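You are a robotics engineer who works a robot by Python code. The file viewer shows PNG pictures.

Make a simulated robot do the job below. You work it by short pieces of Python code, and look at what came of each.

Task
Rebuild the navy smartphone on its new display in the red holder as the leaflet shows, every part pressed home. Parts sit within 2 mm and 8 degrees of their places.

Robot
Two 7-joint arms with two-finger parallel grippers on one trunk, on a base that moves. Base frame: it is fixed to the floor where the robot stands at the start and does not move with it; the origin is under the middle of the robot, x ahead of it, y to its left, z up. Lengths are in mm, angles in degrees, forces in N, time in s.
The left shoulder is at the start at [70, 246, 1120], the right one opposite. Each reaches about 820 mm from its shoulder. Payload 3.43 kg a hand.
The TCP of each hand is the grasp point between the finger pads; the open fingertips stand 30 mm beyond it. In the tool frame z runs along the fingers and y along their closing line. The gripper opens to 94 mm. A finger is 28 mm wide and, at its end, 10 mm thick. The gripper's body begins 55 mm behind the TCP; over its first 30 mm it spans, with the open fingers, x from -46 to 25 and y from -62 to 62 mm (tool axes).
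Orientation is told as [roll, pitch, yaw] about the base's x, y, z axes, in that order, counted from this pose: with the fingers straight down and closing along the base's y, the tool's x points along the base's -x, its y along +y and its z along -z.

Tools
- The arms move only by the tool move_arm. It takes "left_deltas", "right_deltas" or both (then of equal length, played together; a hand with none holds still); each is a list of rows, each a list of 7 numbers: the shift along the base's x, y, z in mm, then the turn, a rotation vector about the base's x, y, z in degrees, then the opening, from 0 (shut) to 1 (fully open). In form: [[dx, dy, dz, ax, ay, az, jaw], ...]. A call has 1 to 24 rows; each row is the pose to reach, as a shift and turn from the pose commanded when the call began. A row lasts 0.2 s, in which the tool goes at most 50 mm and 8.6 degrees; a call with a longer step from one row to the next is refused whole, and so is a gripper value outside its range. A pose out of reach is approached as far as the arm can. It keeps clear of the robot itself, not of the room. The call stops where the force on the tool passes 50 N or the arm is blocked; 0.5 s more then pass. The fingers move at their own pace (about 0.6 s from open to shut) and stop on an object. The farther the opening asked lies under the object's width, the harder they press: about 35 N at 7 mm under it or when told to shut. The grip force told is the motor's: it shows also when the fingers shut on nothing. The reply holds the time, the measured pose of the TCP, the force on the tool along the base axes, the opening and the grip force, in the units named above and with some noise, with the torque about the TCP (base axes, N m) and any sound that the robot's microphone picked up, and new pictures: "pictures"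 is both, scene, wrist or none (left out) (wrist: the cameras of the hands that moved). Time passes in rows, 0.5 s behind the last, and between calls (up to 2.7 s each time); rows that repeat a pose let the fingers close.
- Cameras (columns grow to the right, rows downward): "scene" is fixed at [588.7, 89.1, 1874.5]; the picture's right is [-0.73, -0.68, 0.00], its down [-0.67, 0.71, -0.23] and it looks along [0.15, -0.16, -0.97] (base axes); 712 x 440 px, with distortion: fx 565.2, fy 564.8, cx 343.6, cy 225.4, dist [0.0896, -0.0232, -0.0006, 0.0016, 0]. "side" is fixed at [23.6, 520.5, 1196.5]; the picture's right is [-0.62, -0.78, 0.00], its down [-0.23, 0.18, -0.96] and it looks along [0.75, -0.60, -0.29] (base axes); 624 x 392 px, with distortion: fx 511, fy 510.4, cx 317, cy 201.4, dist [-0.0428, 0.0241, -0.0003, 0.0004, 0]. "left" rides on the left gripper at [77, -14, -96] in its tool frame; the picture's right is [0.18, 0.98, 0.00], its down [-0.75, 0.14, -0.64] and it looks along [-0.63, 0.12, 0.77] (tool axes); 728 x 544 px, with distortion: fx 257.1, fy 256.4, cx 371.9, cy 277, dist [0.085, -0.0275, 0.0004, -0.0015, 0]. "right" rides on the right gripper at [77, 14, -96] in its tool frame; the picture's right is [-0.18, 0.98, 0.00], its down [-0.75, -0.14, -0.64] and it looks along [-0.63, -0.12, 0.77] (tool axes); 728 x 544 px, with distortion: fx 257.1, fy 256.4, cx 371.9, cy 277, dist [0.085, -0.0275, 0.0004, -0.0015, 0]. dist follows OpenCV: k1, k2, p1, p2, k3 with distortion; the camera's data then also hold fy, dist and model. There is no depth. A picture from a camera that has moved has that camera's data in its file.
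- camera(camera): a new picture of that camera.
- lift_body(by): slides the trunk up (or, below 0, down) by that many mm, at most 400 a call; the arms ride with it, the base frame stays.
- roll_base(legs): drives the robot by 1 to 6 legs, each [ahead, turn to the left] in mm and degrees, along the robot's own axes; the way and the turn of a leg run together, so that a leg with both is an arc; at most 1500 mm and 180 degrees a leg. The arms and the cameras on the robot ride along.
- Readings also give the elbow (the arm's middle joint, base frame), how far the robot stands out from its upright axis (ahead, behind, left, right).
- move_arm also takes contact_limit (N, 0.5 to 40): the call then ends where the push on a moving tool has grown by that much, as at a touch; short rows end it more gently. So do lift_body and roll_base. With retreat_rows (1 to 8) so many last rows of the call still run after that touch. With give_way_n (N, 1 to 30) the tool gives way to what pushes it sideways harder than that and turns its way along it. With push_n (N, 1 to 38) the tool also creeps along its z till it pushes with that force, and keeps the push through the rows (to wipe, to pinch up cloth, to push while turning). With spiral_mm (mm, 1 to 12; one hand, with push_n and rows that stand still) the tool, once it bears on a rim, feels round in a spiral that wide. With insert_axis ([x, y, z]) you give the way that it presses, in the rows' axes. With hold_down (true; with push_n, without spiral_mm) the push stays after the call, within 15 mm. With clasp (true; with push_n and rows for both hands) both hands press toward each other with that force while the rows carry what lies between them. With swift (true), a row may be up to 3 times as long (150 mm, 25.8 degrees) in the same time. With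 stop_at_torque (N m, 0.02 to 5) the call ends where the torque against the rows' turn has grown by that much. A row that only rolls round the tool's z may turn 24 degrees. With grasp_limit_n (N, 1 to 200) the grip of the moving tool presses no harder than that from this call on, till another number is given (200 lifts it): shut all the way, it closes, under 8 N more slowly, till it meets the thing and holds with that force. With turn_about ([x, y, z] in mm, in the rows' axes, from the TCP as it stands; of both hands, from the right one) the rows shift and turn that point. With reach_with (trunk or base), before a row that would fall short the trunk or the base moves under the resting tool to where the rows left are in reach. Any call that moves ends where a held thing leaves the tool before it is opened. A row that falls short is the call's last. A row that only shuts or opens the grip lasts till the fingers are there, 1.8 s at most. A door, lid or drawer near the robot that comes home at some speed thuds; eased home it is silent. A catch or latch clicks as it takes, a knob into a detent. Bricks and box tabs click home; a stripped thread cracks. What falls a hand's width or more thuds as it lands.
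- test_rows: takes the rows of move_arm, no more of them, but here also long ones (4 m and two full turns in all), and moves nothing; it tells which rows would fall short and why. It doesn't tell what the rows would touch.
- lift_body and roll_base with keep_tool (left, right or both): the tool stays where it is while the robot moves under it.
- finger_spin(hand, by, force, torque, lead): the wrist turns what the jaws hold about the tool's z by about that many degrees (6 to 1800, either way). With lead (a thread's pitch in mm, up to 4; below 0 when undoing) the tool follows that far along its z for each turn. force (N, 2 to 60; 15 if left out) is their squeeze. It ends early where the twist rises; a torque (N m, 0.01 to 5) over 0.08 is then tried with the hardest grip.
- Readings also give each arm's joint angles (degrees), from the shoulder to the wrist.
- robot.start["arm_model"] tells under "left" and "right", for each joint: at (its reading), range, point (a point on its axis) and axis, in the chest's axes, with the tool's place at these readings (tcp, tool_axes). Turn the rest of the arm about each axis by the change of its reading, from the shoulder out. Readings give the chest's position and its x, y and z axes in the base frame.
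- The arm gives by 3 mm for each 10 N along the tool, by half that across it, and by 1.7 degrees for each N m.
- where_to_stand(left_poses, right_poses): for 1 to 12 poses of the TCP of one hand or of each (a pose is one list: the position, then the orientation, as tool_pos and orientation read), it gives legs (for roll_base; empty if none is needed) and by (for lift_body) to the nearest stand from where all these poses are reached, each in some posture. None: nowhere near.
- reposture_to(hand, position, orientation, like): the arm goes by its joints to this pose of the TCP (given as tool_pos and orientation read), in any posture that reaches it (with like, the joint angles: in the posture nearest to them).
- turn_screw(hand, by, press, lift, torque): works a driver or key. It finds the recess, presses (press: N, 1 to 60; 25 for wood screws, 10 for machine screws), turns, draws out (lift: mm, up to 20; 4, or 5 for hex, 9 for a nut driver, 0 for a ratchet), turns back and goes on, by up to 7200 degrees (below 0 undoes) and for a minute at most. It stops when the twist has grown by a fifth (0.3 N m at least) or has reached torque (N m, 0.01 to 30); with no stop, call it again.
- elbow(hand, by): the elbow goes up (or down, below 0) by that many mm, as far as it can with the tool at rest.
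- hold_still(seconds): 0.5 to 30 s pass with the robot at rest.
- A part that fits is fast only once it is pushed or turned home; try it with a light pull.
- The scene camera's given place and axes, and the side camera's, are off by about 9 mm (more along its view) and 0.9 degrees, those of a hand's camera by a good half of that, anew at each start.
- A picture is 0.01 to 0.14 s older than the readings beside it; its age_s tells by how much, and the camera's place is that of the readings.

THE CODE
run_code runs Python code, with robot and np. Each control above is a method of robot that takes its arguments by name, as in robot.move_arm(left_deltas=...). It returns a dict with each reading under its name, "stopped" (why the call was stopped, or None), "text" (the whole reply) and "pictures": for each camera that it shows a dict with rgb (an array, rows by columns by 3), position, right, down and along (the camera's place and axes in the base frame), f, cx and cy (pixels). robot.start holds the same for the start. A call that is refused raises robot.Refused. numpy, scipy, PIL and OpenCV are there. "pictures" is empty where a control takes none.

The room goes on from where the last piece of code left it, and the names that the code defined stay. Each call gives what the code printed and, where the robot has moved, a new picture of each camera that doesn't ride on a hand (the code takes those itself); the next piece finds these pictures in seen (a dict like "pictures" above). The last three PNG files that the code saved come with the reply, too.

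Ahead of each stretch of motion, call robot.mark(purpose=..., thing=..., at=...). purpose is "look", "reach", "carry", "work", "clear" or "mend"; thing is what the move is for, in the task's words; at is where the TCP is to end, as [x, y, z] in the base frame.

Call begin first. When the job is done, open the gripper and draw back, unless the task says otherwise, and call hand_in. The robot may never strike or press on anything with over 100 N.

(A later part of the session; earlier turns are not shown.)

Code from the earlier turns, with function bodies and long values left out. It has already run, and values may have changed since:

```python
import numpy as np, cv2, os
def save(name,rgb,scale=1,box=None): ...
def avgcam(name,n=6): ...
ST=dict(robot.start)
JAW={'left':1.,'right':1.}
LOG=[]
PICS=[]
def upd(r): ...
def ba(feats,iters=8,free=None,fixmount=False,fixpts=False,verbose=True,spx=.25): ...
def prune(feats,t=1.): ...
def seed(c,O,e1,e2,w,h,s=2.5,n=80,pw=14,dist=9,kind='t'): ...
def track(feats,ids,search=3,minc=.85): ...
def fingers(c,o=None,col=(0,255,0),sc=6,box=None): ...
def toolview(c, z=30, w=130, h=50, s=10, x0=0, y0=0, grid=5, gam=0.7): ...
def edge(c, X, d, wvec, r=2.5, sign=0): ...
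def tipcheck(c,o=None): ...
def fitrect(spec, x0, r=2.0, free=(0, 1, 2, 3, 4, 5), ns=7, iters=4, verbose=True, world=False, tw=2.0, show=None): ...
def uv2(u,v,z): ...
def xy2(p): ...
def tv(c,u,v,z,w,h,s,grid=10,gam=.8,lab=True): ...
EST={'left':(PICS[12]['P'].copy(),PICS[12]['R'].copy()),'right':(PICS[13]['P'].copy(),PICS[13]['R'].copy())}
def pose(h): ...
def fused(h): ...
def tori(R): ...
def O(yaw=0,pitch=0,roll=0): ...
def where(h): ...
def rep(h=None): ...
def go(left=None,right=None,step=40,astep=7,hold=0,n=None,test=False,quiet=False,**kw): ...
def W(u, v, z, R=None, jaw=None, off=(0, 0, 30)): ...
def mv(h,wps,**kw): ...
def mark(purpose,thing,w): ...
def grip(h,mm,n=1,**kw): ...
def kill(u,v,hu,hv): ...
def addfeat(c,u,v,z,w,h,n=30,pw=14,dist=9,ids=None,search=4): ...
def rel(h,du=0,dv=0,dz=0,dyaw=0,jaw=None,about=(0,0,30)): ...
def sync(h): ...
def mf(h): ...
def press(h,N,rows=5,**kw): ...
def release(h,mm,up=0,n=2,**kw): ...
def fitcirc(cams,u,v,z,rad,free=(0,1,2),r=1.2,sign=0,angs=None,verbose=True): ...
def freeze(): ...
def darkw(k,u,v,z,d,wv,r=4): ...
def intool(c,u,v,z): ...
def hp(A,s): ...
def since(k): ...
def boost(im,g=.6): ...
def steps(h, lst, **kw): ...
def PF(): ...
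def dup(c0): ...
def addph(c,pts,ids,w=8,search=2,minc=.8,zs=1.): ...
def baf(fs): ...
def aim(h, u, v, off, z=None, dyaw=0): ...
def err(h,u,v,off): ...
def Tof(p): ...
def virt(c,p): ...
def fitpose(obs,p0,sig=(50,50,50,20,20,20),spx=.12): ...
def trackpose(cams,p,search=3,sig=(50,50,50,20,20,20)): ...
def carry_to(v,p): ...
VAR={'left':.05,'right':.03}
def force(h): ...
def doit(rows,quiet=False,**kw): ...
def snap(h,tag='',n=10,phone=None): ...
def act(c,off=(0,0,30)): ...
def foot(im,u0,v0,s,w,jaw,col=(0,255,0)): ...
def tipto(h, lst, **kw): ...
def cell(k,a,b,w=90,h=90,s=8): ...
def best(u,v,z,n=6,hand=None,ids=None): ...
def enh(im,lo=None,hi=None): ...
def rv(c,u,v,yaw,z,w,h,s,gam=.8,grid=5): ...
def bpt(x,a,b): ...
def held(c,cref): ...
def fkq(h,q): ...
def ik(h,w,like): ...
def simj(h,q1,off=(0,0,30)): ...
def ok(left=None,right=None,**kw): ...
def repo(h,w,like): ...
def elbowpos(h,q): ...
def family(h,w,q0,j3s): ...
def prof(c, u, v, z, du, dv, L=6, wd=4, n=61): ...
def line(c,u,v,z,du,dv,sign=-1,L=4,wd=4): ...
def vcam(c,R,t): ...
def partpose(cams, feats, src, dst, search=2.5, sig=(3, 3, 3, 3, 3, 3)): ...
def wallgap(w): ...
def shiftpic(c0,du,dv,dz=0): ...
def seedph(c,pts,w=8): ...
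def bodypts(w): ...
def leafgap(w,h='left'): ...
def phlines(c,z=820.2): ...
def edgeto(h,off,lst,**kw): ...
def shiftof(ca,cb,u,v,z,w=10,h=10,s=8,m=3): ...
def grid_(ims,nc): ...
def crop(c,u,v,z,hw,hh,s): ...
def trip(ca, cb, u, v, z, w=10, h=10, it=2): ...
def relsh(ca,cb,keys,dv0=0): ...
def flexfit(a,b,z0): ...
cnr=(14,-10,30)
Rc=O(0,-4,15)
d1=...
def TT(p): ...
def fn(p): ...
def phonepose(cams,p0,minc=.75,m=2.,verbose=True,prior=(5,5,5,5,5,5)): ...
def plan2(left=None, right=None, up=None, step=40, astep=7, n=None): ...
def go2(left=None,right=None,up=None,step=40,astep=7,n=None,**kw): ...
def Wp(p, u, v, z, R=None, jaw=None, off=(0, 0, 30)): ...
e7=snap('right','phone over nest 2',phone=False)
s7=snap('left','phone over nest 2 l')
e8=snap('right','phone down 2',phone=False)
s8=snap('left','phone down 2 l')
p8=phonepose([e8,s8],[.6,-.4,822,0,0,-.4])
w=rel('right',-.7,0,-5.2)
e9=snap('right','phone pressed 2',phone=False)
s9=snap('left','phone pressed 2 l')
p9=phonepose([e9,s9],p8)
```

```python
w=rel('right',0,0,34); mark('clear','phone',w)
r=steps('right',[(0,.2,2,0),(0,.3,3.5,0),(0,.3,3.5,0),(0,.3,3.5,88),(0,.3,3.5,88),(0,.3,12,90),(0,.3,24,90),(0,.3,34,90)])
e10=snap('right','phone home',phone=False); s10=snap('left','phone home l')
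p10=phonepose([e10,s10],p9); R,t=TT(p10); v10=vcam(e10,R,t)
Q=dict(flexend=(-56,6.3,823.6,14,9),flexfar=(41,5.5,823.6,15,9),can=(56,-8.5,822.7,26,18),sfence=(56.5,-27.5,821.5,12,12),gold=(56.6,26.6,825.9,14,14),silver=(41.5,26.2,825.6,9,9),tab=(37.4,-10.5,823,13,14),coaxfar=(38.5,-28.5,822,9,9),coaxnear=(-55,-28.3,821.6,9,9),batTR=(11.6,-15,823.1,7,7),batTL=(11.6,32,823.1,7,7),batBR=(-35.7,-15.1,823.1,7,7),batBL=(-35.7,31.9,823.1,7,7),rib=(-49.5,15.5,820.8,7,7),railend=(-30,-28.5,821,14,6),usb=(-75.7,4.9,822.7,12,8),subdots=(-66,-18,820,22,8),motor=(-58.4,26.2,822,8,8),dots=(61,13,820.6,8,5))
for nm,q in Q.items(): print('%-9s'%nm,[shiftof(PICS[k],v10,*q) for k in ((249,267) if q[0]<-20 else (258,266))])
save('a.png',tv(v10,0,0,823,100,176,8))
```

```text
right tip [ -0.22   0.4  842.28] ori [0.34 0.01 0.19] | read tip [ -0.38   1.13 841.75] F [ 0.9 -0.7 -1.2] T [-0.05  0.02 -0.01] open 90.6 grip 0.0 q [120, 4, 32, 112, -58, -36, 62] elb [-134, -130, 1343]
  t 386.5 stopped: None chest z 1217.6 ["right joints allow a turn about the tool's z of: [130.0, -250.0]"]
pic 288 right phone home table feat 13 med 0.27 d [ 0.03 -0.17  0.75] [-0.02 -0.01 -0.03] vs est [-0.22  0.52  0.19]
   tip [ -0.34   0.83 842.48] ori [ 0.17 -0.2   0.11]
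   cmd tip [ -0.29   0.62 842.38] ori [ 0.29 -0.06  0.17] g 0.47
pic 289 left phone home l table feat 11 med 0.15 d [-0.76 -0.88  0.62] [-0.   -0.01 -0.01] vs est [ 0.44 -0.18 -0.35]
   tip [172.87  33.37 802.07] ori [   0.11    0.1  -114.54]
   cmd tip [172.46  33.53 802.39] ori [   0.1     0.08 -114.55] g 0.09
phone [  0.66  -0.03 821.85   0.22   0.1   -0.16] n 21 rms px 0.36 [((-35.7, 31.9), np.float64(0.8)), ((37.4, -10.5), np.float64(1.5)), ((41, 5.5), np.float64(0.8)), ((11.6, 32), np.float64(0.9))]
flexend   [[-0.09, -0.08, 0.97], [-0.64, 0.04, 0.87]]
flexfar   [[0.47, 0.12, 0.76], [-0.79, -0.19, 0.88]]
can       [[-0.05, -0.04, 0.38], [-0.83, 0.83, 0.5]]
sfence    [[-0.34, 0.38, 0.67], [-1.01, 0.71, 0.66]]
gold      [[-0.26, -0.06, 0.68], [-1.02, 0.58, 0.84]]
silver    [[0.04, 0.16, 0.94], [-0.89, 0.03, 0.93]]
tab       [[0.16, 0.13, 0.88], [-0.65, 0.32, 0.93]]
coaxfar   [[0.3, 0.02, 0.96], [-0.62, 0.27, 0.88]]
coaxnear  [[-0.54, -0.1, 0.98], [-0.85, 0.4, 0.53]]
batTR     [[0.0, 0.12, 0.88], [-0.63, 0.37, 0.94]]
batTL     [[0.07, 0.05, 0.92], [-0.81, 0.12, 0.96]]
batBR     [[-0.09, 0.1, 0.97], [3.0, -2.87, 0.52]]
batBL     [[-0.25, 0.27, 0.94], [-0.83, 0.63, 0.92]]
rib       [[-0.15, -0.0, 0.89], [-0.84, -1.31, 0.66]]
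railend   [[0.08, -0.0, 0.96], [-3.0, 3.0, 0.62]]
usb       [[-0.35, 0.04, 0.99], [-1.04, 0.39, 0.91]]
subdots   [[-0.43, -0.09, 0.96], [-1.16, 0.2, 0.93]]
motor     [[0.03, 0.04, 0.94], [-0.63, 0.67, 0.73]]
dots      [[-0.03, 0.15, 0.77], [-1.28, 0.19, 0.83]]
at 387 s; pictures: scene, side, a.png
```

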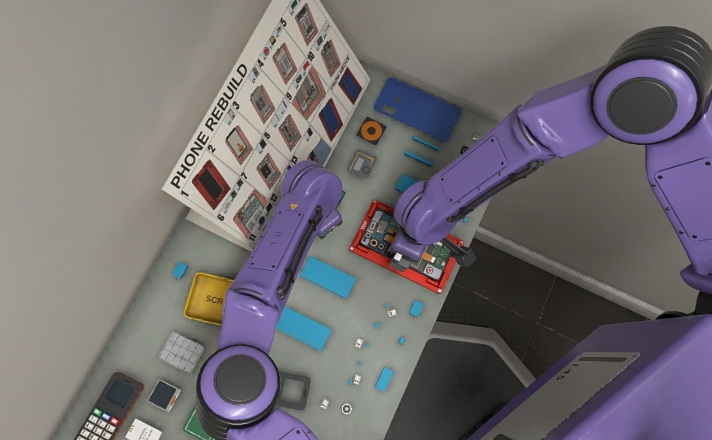

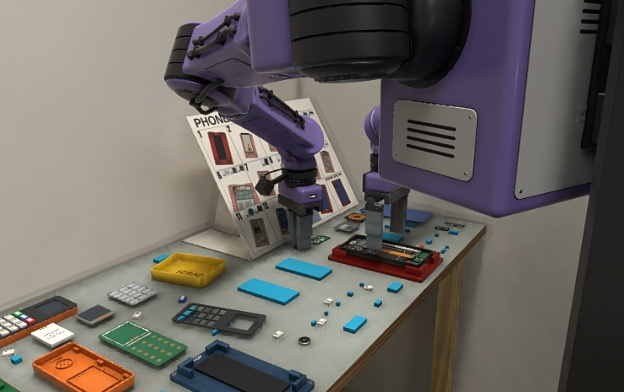

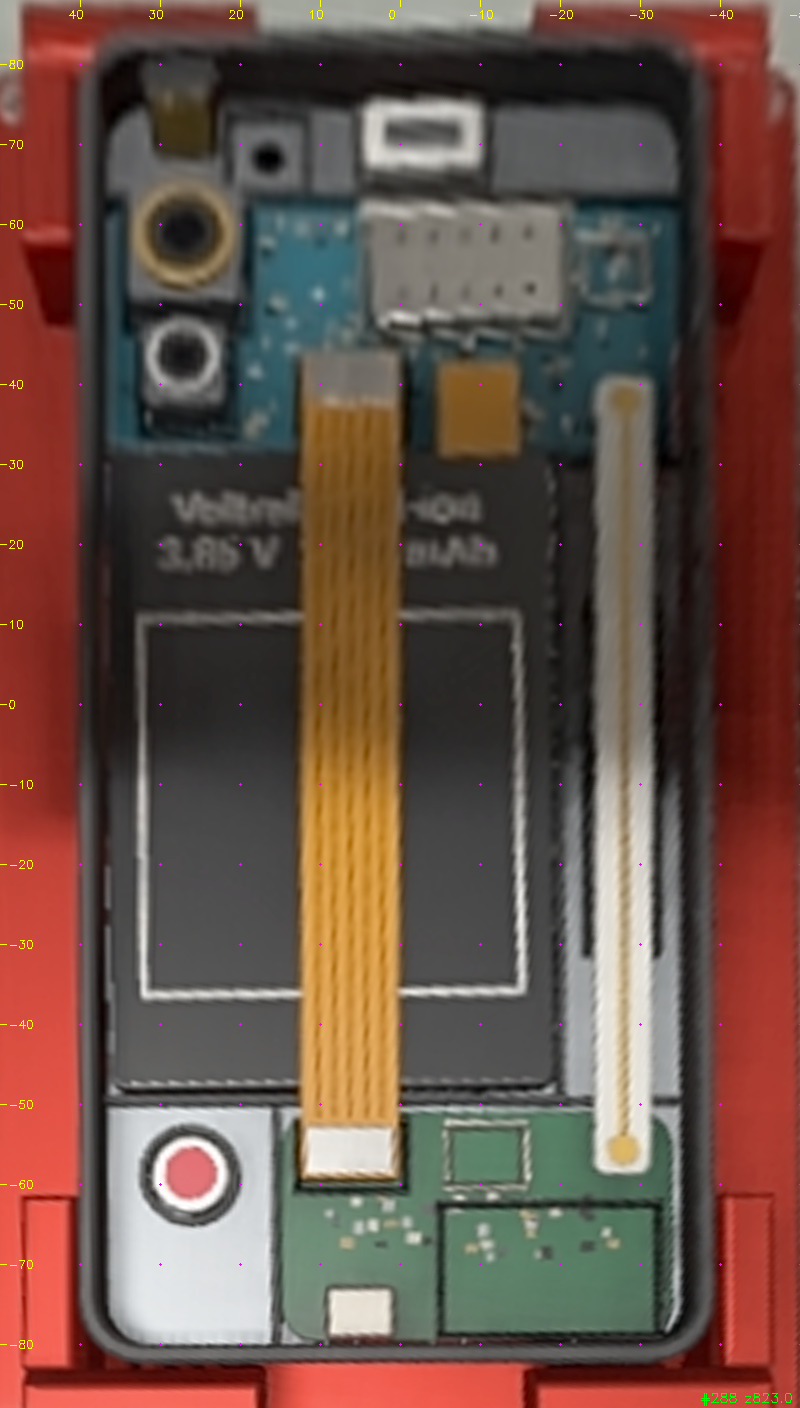

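```python
# table position of reference-frame points now
def ph(u,v,z=822,p=None):
    R,t=TT(p10 if p is None else p); return xy2(R@uv2(u,v,z)+t)
ce=ph(-57.2,-28.2); print(ce)
w1=W(ce[0]+6,ce[1],836,O(0,-3,12),0,cnr); w2=W(ce[0]+1.5,ce[1],823,Rc,0,cnr)
mark('mend','coax cable',w2)
go2(right=[w1,w2],step=20)
d4=snap('right','over coax end 2',phone=False); print(act(d4,cnr))
save('a.png',grid_([tv(d1,-50,-22,821.8,40,40,18,grid=5),tv(d4,-50,-22,821.8,40,40,18,grid=5)],2))
```

```text
[-56.62 -28.07 821.68]
right tip [-41.34 -18.38 826.5 ] ori [14.98 -4.02 -0.03] | read tip [-41.42 -18.04 825.99] F [ 0.1 -0.3 -0.2] T [-0.    0.03  0.  ] open 44.0 grip 0.1 q [117, 23, 26, 120, -70, -22, 49] elb [-183, -212, 1316]
  t 388.2 stopped: None chest z 1217.6 ["right joints allow a turn about the tool's z of: [250.0, -230.0]"]
pic 290 FEW FEATURES 0
   tip [-41.28 -19.38 825.94] ori [14.66 -4.12 -0.25]
   cmd tip [-41.33 -18.85 826.22] ori [14.88 -4.05 -0.1 ] g 0.51
[-55.11 -29.   822.41]
at 390 s; pictures: scene, side, a.png
```

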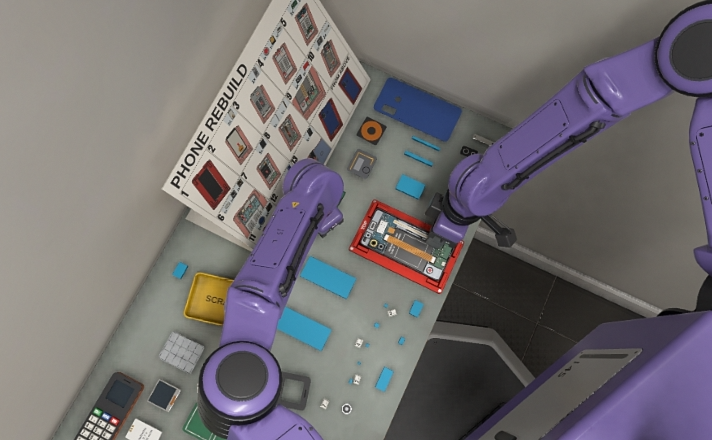

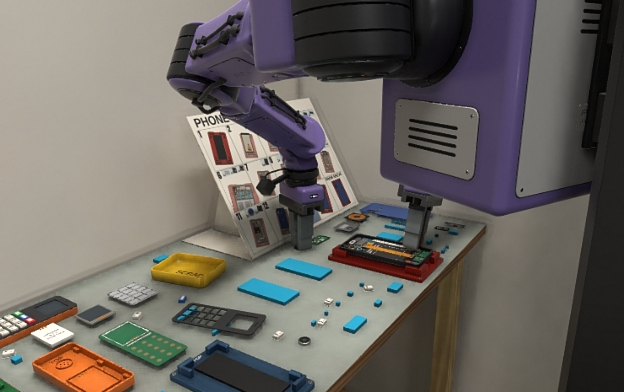

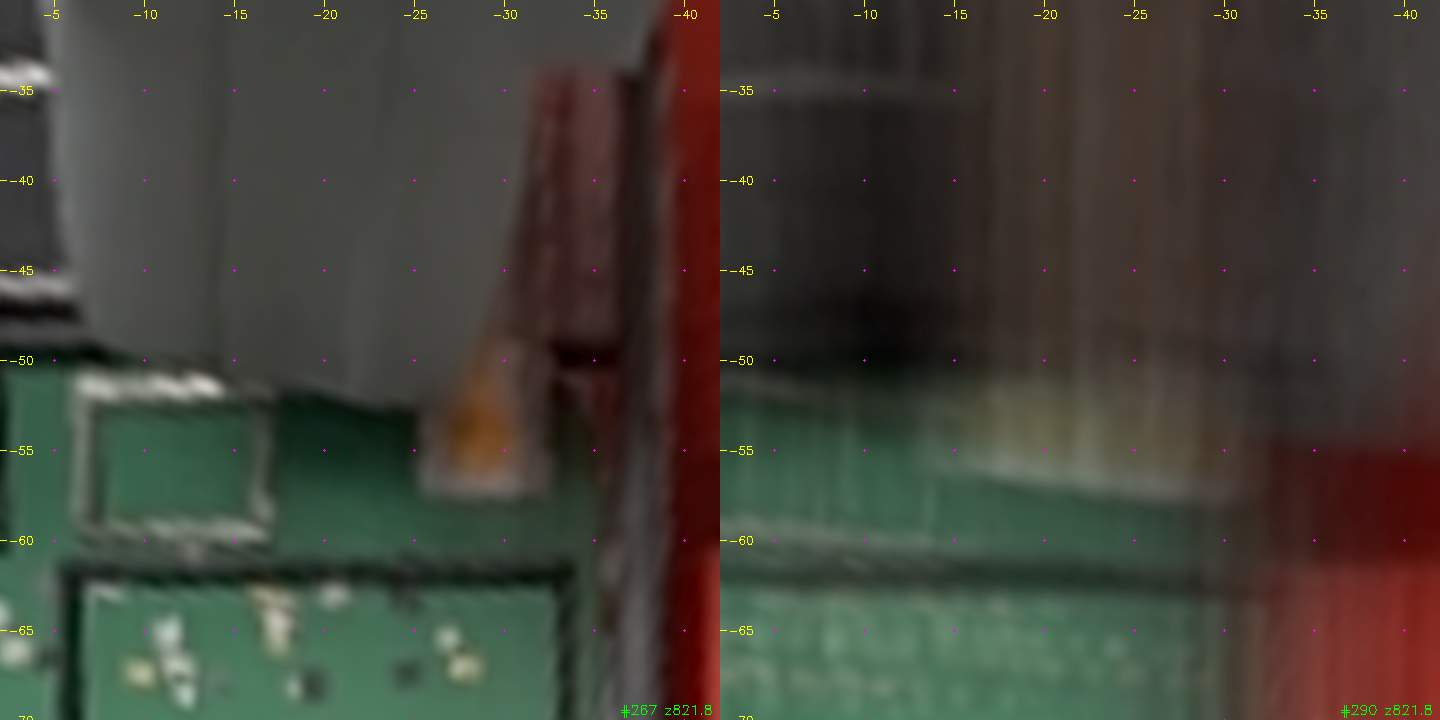

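```python
r=robot.camera(camera='right'); print(r['text'][:900])
upd(r); rep('right')
d5=snap('right','after closing',phone=False); s11=snap('left','after closing l')
save('a.png',d5['rgb'],2); save('b.png',s11['rgb'],4,(0,180,380,400))
sd=avgcam('side',8); sc=avgcam('scene',8)
save('c.png',np.vstack([cv2.resize(sd['rgb'][200:300,310:490],None,fx=7,fy=7,interpolation=cv2.INTER_CUBIC),cv2.resize(sc['rgb'][170:300,330:510],None,fx=7,fy=7,interpolation=cv2.INTER_CUBIC)]))
```

```text
taken
right tip [-41.33 -18.85 826.22] ori [14.88 -4.05 -0.1 ] | read tip [-41.42 -18.04 825.99] F [ 0.1 -0.3 -0.2] T [-0.    0.03  0.  ] open 44.0 grip 0.1 q [117, 23, 26, 120, -70, -22, 49] elb [-183, -212, 1316]
  t 388.2 stopped: None chest z 1217.6 ['taken']
pic 291 FEW FEATURES 0
   tip [-41.16 -21.43 825.57] ori [14.25 -4.13 -0.19]
   cmd tip [-41.27 -19.71 826.01] ori [14.69 -4.07 -0.13] g 0.34
pic 292 FEW FEATURES 0
   tip [173.38  33.54 801.4 ] ori [   0.05    0.18 -114.56]
   cmd tip [172.54  33.54 802.31] ori [   0.09    0.11 -114.55] g 0.09
at 391 s; pictures: a.png, b.png, c.png
```

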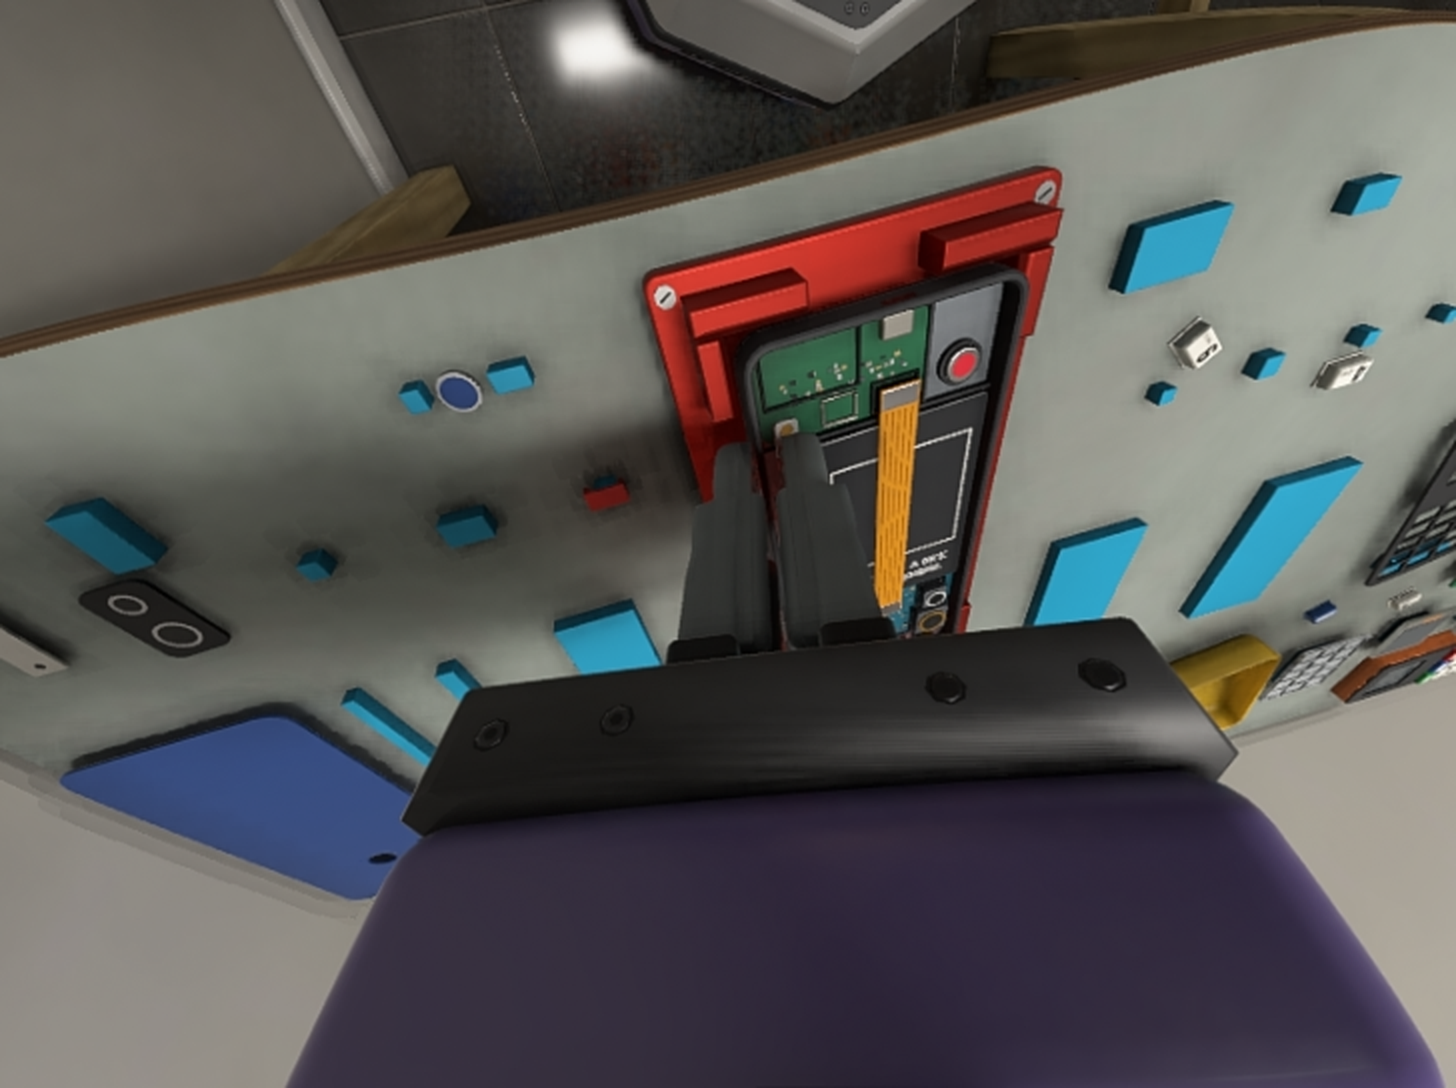

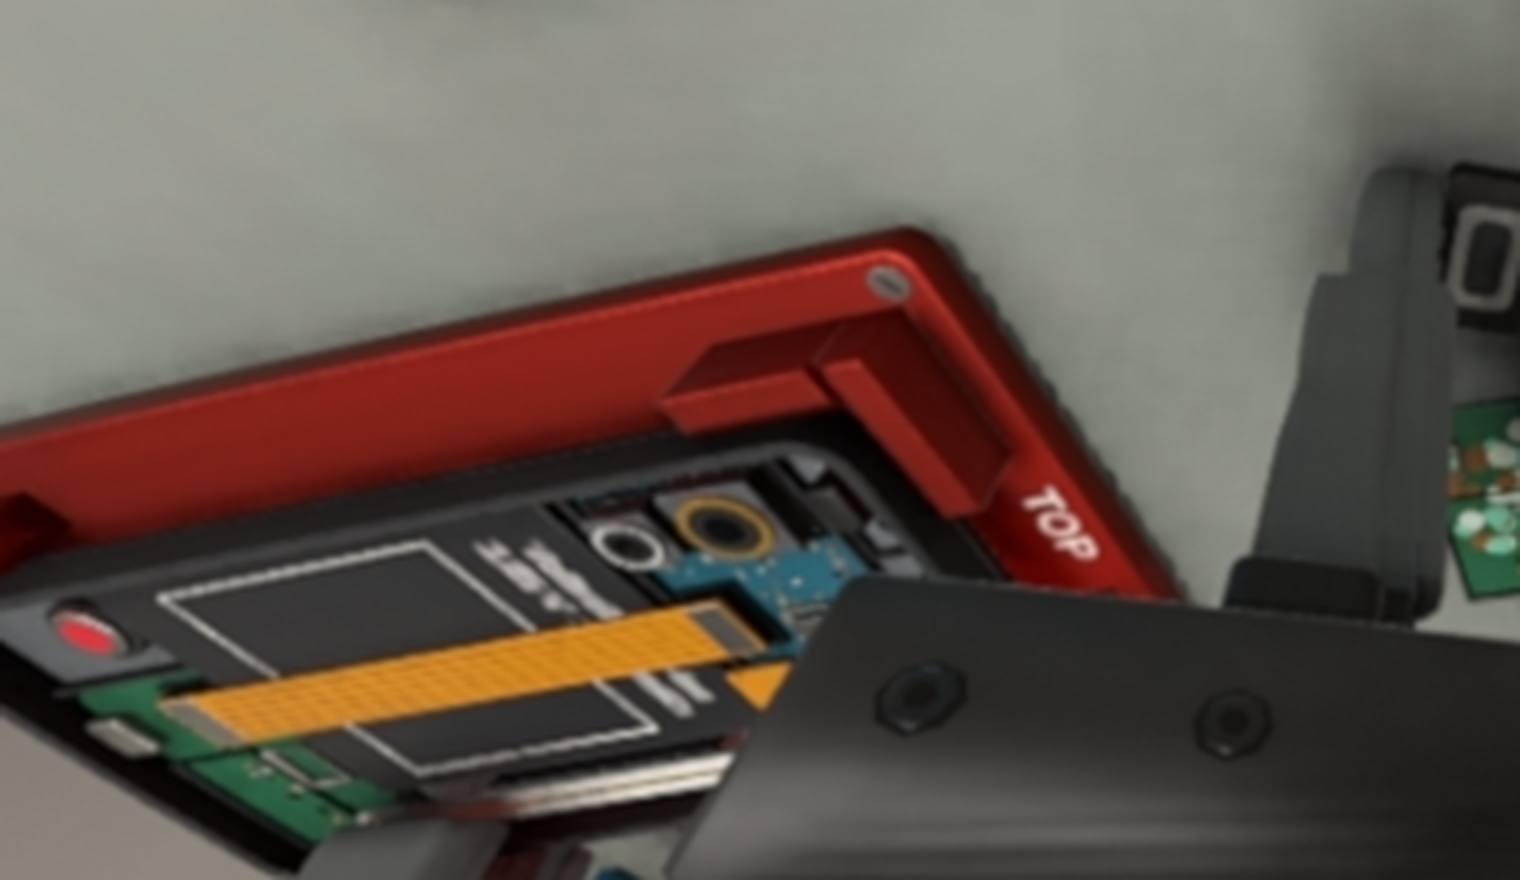

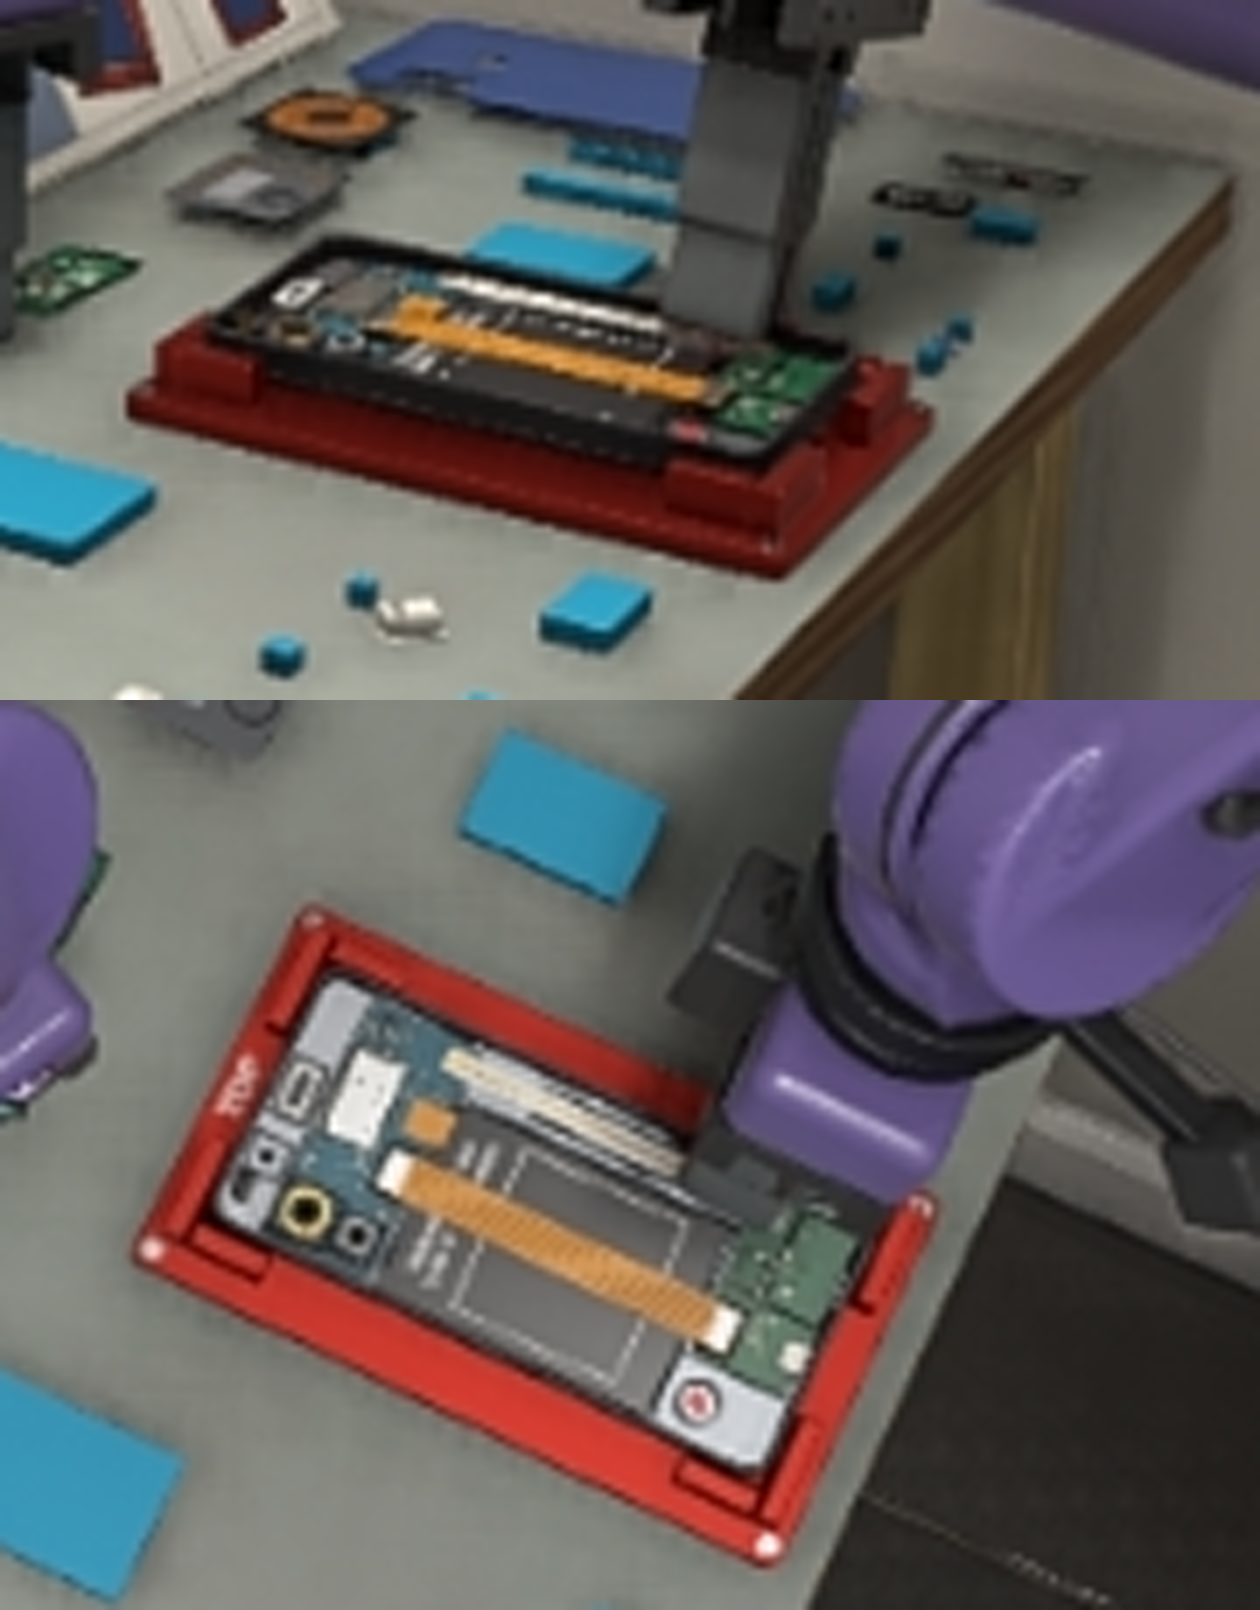

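```python
EST['right']=(W(-41.34,-18.38,826.5,O(0,-4,15))[0],O(0,-4,15)); VAR['right']=1.
robot.mark(purpose='mend',thing='phone',at=np.round(EST['right'][0],1).tolist())
r=steps('right',[(0,0,0,j) for j in (12,20,28,36,44,50,50,50)]); print(ST['text'][:200]); rep('left')
d6=snap('right','load off',phone=False); s12=snap('left','load off l')
save('a.png',d6['rgb'],2)
```

```text
!! pose off by [  0.43 -15.1    0.39]
right tip [-40.9  -34.85 826.56] ori [12.33 -3.93 -0.15] | read tip [-40.91 -35.19 826.49] F [0.1 0.2 0.3] T [0.01 0.01 0.  ] open 12.1 grip 0.0 q [119, 21, 24, 120, -70, -23, 50] elb [-184, -202, 1330]
  t 393.0 stopped: None chest z 1217.6 ["right hand out of reach, approached as far as the arm can: row 1 (row 1: the arm can't take that pose from this posture; short by 0.0 mm and 3.0 degrees)", "right joints allow a turn about the tool's z of: [250.0, -230.0]"]
time_s: 393.0
left_tool_pos: [798.6, -61.8, 830.8]
left_orientation: [0.0, 0.0, -96.6]
left_contact_force: [-0.1, 0.0, 0.7]
left_mean force: [0.22, -0.22, -0.08]
left_ft_torque: [0.0, -0.04, -0.04]
le
left tip [172.54  33.54 802.31] ori [   0.09    0.11 -114.55] | read tip [172.92  33.7  800.9 ] F [-0.1  0.   0.7] T [-0.01 -0.04 -0.04] open 18.5 grip 0.1 q [83, 10, 65, 67, -66, -75, -10] elb [111, 331, 1171]
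  t 393.0 stopped: None chest z 1217.6 ["right hand out of reach, approached as far as the arm can: row 1 (row 1: the arm can't take that pose from this posture; short by 0.0 mm and 3.0 degrees)", "right joints allow a turn about the tool's z of: [250.0, -230.0]"]
pic 293 right load off table feat 6 med 0.05 d [-0.29 -0.22  0.88] [ 0.   -0.01 -0.02] vs est [-0.17 -0.3   0.71]
   tip [-41.09 -35.5  827.2 ] ori [11.64 -3.89 -0.19]
   cmd tip [-41.06 -35.22 827.18] ori [12.12 -3.91 -0.16] g 0.90
pic 294 left load off l table feat 10 med 0.26 d [-0.57 -0.21  0.71] [0.03 0.01 0.  ] vs est [-0.16 -0.5  -0.53]
   tip [172.37  33.02 801.77] ori [   0.1     0.07 -114.55]
   cmd tip [172.53  33.5  802.26] ori [   0.09    0.1  -114.55] g 0.08
at 393 s; pictures: scene, side, a.png
```

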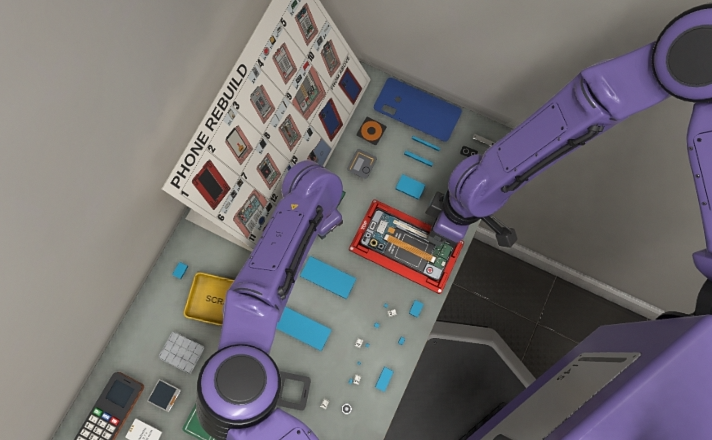

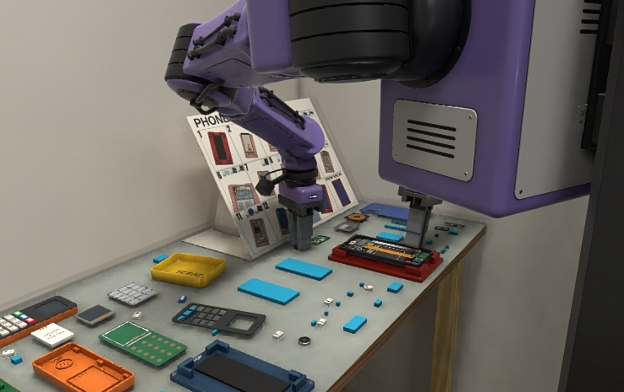

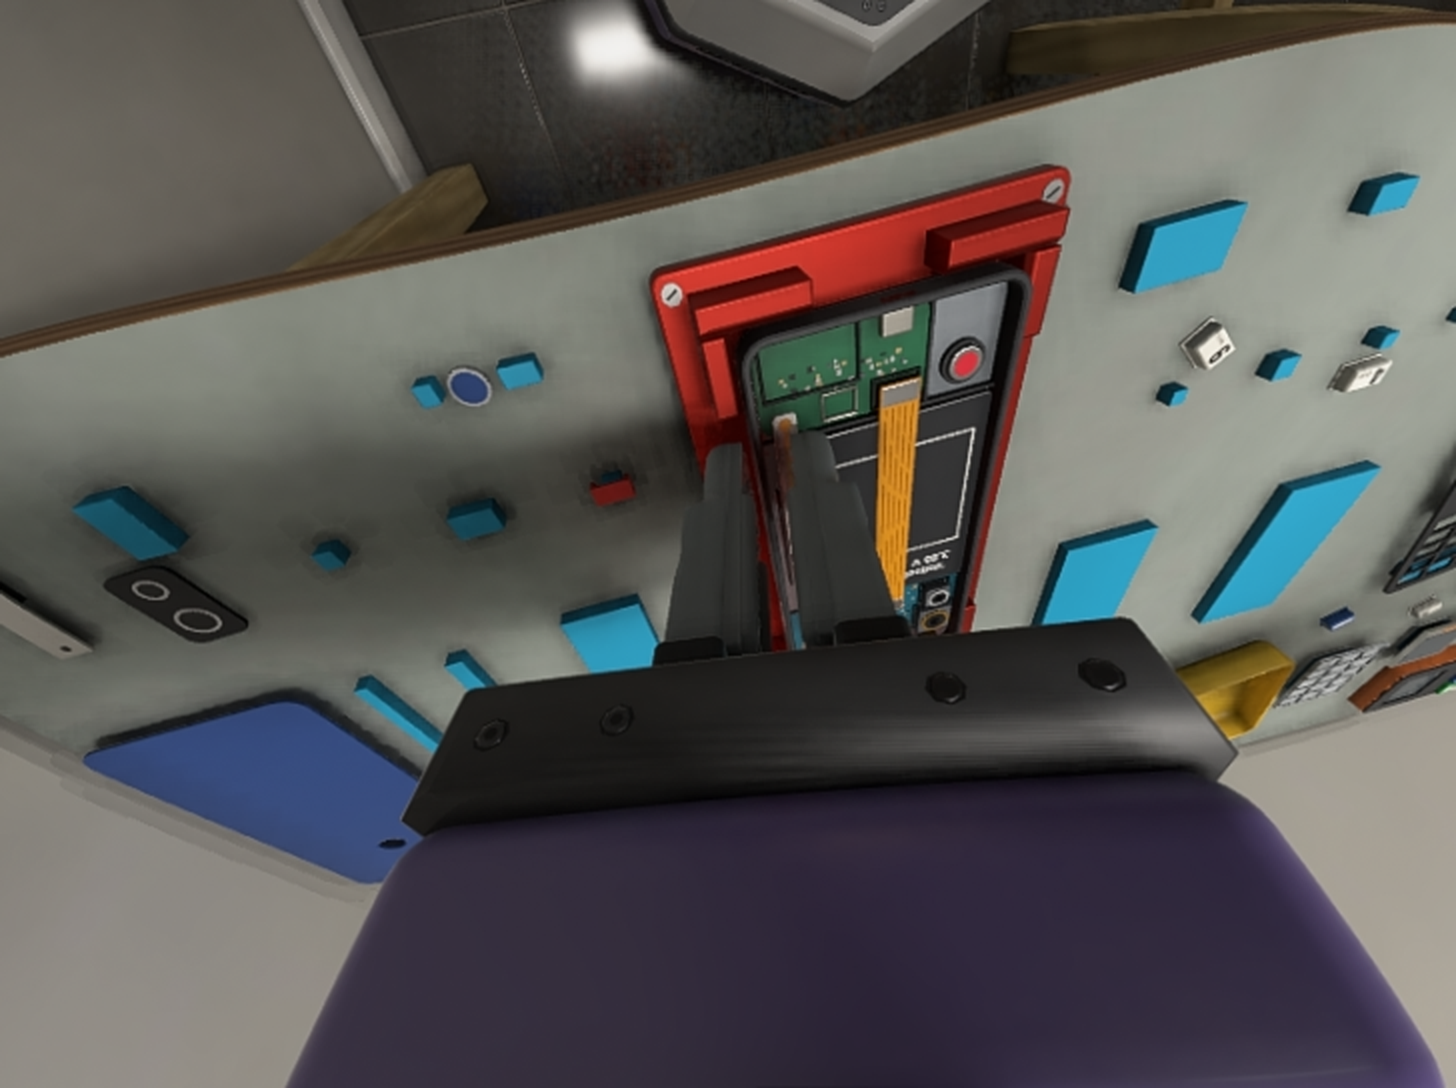

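```python
JAW['right']=12/94.
w2=W(ce[0]+1.5,ce[1],823,Rc,0,cnr); mark('mend','coax cable',w2)
r=steps('right',[(0,0,5,12),(0,0,11,12),(0,0,13,12),(0,0,13,0)])
if ST['right_opening']<1 and not ST['stopped']:
    go2(right=[W(ce[0]+1.5,ce[1],833,Rc,0,cnr),w2],step=10)
    d7=snap('right','over coax end 3',phone=False); print(act(d7,cnr))
    save('a.png',grid_([tv(d1,-50,-22,821.8,40,40,18,grid=5),tv(d7,-50,-22,821.8,40,40,18,grid=5)],2))
```

```text
!! pose off by [-0.03  8.87 -3.49]
right tip [-41.18 -27.24 836.5 ] ori [10.36 -3.79  0.19] | read tip [-41.63 -33.13 840.79] F [ -1.4 -30.3   8.3] T [-0.87  0.14  0.09] open 1.5 grip 30.6 q [122, 18, 25, 121, -69, -24, 53] elb [-180, -190, 1343]
  t 394.7 stopped: None chest z 1218.9 ["right joints allow a turn about the tool's z of: [240.0, -230.0]"]
at 395 s; pictures: scene, side
```

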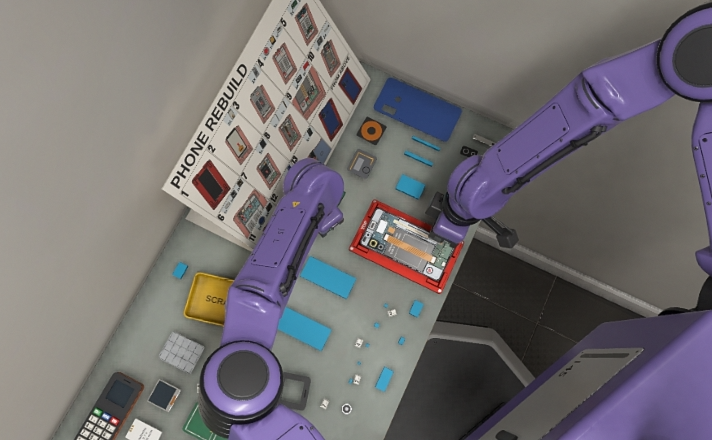

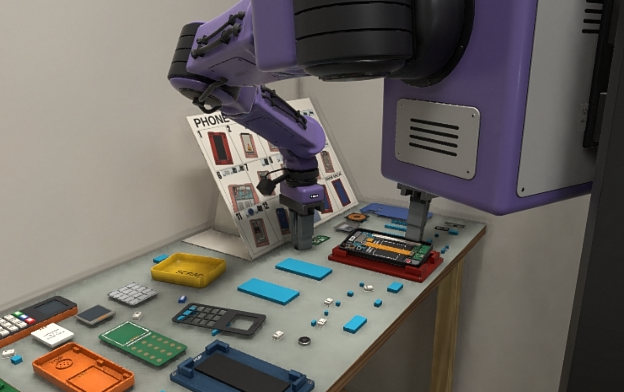

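```python
print(ST['text']); print(LOG[-2]['text'][-900:])
E_=(EST['right'][0].copy(),EST['right'][1].copy())
d8=snap('right','rim pinched',phone=False); s13=snap('left','rim pinched l')
save('a.png',d8['rgb'],2); save('b.png',s13['rgb'],4,(0,180,380,400))
sd=avgcam('side',8)
save('c.png',cv2.resize(sd['rgb'][200:300,310:490],None,fx=7,fy=7,interpolation=cv2.INTER_CUBIC))
```

```text
time_s: 394.7
left_tool_pos: [798.6, -64.8, 832.7]
left_orientation: [0.1, 0.4, -96.6]
left_contact_force: [0.1, 0.7, -0.3]
left_ft_torque: [0.0, 0.04, -0.05]
left_opening: 18.5
left_grip_force: 0.1
left_joint angles: [82.8, 9.9, 65.3, 67.3, -65.8, -74.7, -9.6]
left_elbow: [646.5, 201.8, 1172.2]
right_tool_pos: [614.8, -196.7, 869.6]
right_orientation: [9.9, -3.7, 18.2]
right_contact_force: [8.0, -29.3, 8.3]
right_ft_torque: [-0.87, -0.14, 0.09]
right_opening: 1.5
right_grip_force: 30.6
right_joint angles: [122.1, 18.2, 24.7, 121.4, -68.9, -24.0, 52.8]
right_elbow: [531.3, -383.1, 1343.1]
right joints allow a turn about the tool's z of: [240.0, -230.0]
trunk travel left (down, up): [-799.0, 41.0]
robot x, y, heading: [258.6, -19.3, -7.9]
stands out: [597.0, 272.0, 343.0, 400.0]
chest position: [259.4, -22.9, 1218.9]
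chest axes: [[0.9904, -0.1382, -0.0013], [0.1382, 0.9904, 0.0045], [0.0007, -0.0047, 1.0]]
eft_joint angles: [82.8, 9.8, 65.3, 67.3, -65.9, -74.7, -9.5]
left_elbow: [647.3, 202.3, 1171.0]
right_tool_pos: [616.6, -200.3, 857.1]
right_orientation: [11.7, -3.9, 17.8]
right_contact_force: [0.0, 0.2, 0.3]
right_mean force: [0.42, -0.63, -0.17]
right_ft_torque: [0.01, 0.01, 0.0]
right_opening: 12.1
right_grip_force: 0.0
right_joint angles: [118.8, 20.9, 24.2, 119.6, -70.0, -22.8, 50.0]
right_elbow: [531.1, -396.1, 1329.5]
right hand out of reach, approached as far as the arm can: row 1 (row 1: the arm can't take that pose from this posture; short by 0.0 mm and 3.0 degrees)
right joints allow a turn about the tool's z of: [250.0, -230.0]
trunk travel left (down, up): [-799.0, 41.0]
robot x, y, heading: [258.5, -19.3, -7.9]
stands out: [595.0, 272.0, 348.0, 408.0]
chest position: [259.6, -17.0, 1217.6]
chest axes: [[0.9905, -0.1375, 0.0], [0.1375, 0.9905, -0.0002], [0.0, 0.0002, 1.0]]
pic 295 right rim pinched table feat 9 med 0.12 d [ 0.4  -0.23  0.24] [ 0.06 -0.   -0.05] vs est [ 0.32 -6.29  4.53]
   tip [-40.85 -33.71 841.  ] ori [10.01 -3.8   0.23]
   cmd tip [-40.7  -27.63 836.62] ori [10.36 -3.79  0.19] g 0.62
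pic 296 left rim pinched l table feat 10 med 0.29 d [ 0.75 -0.48 -0.23] [ 0.   -0.    0.01] vs est [-0.04 -3.75 -0.75]
   tip [172.52  29.86 801.51] ori [   0.06    0.33 -114.56]
   cmd tip [172.53  33.25 802.21] ori [   0.08    0.17 -114.55] g 0.07
at 395 s; pictures: a.png, b.png, c.png
```

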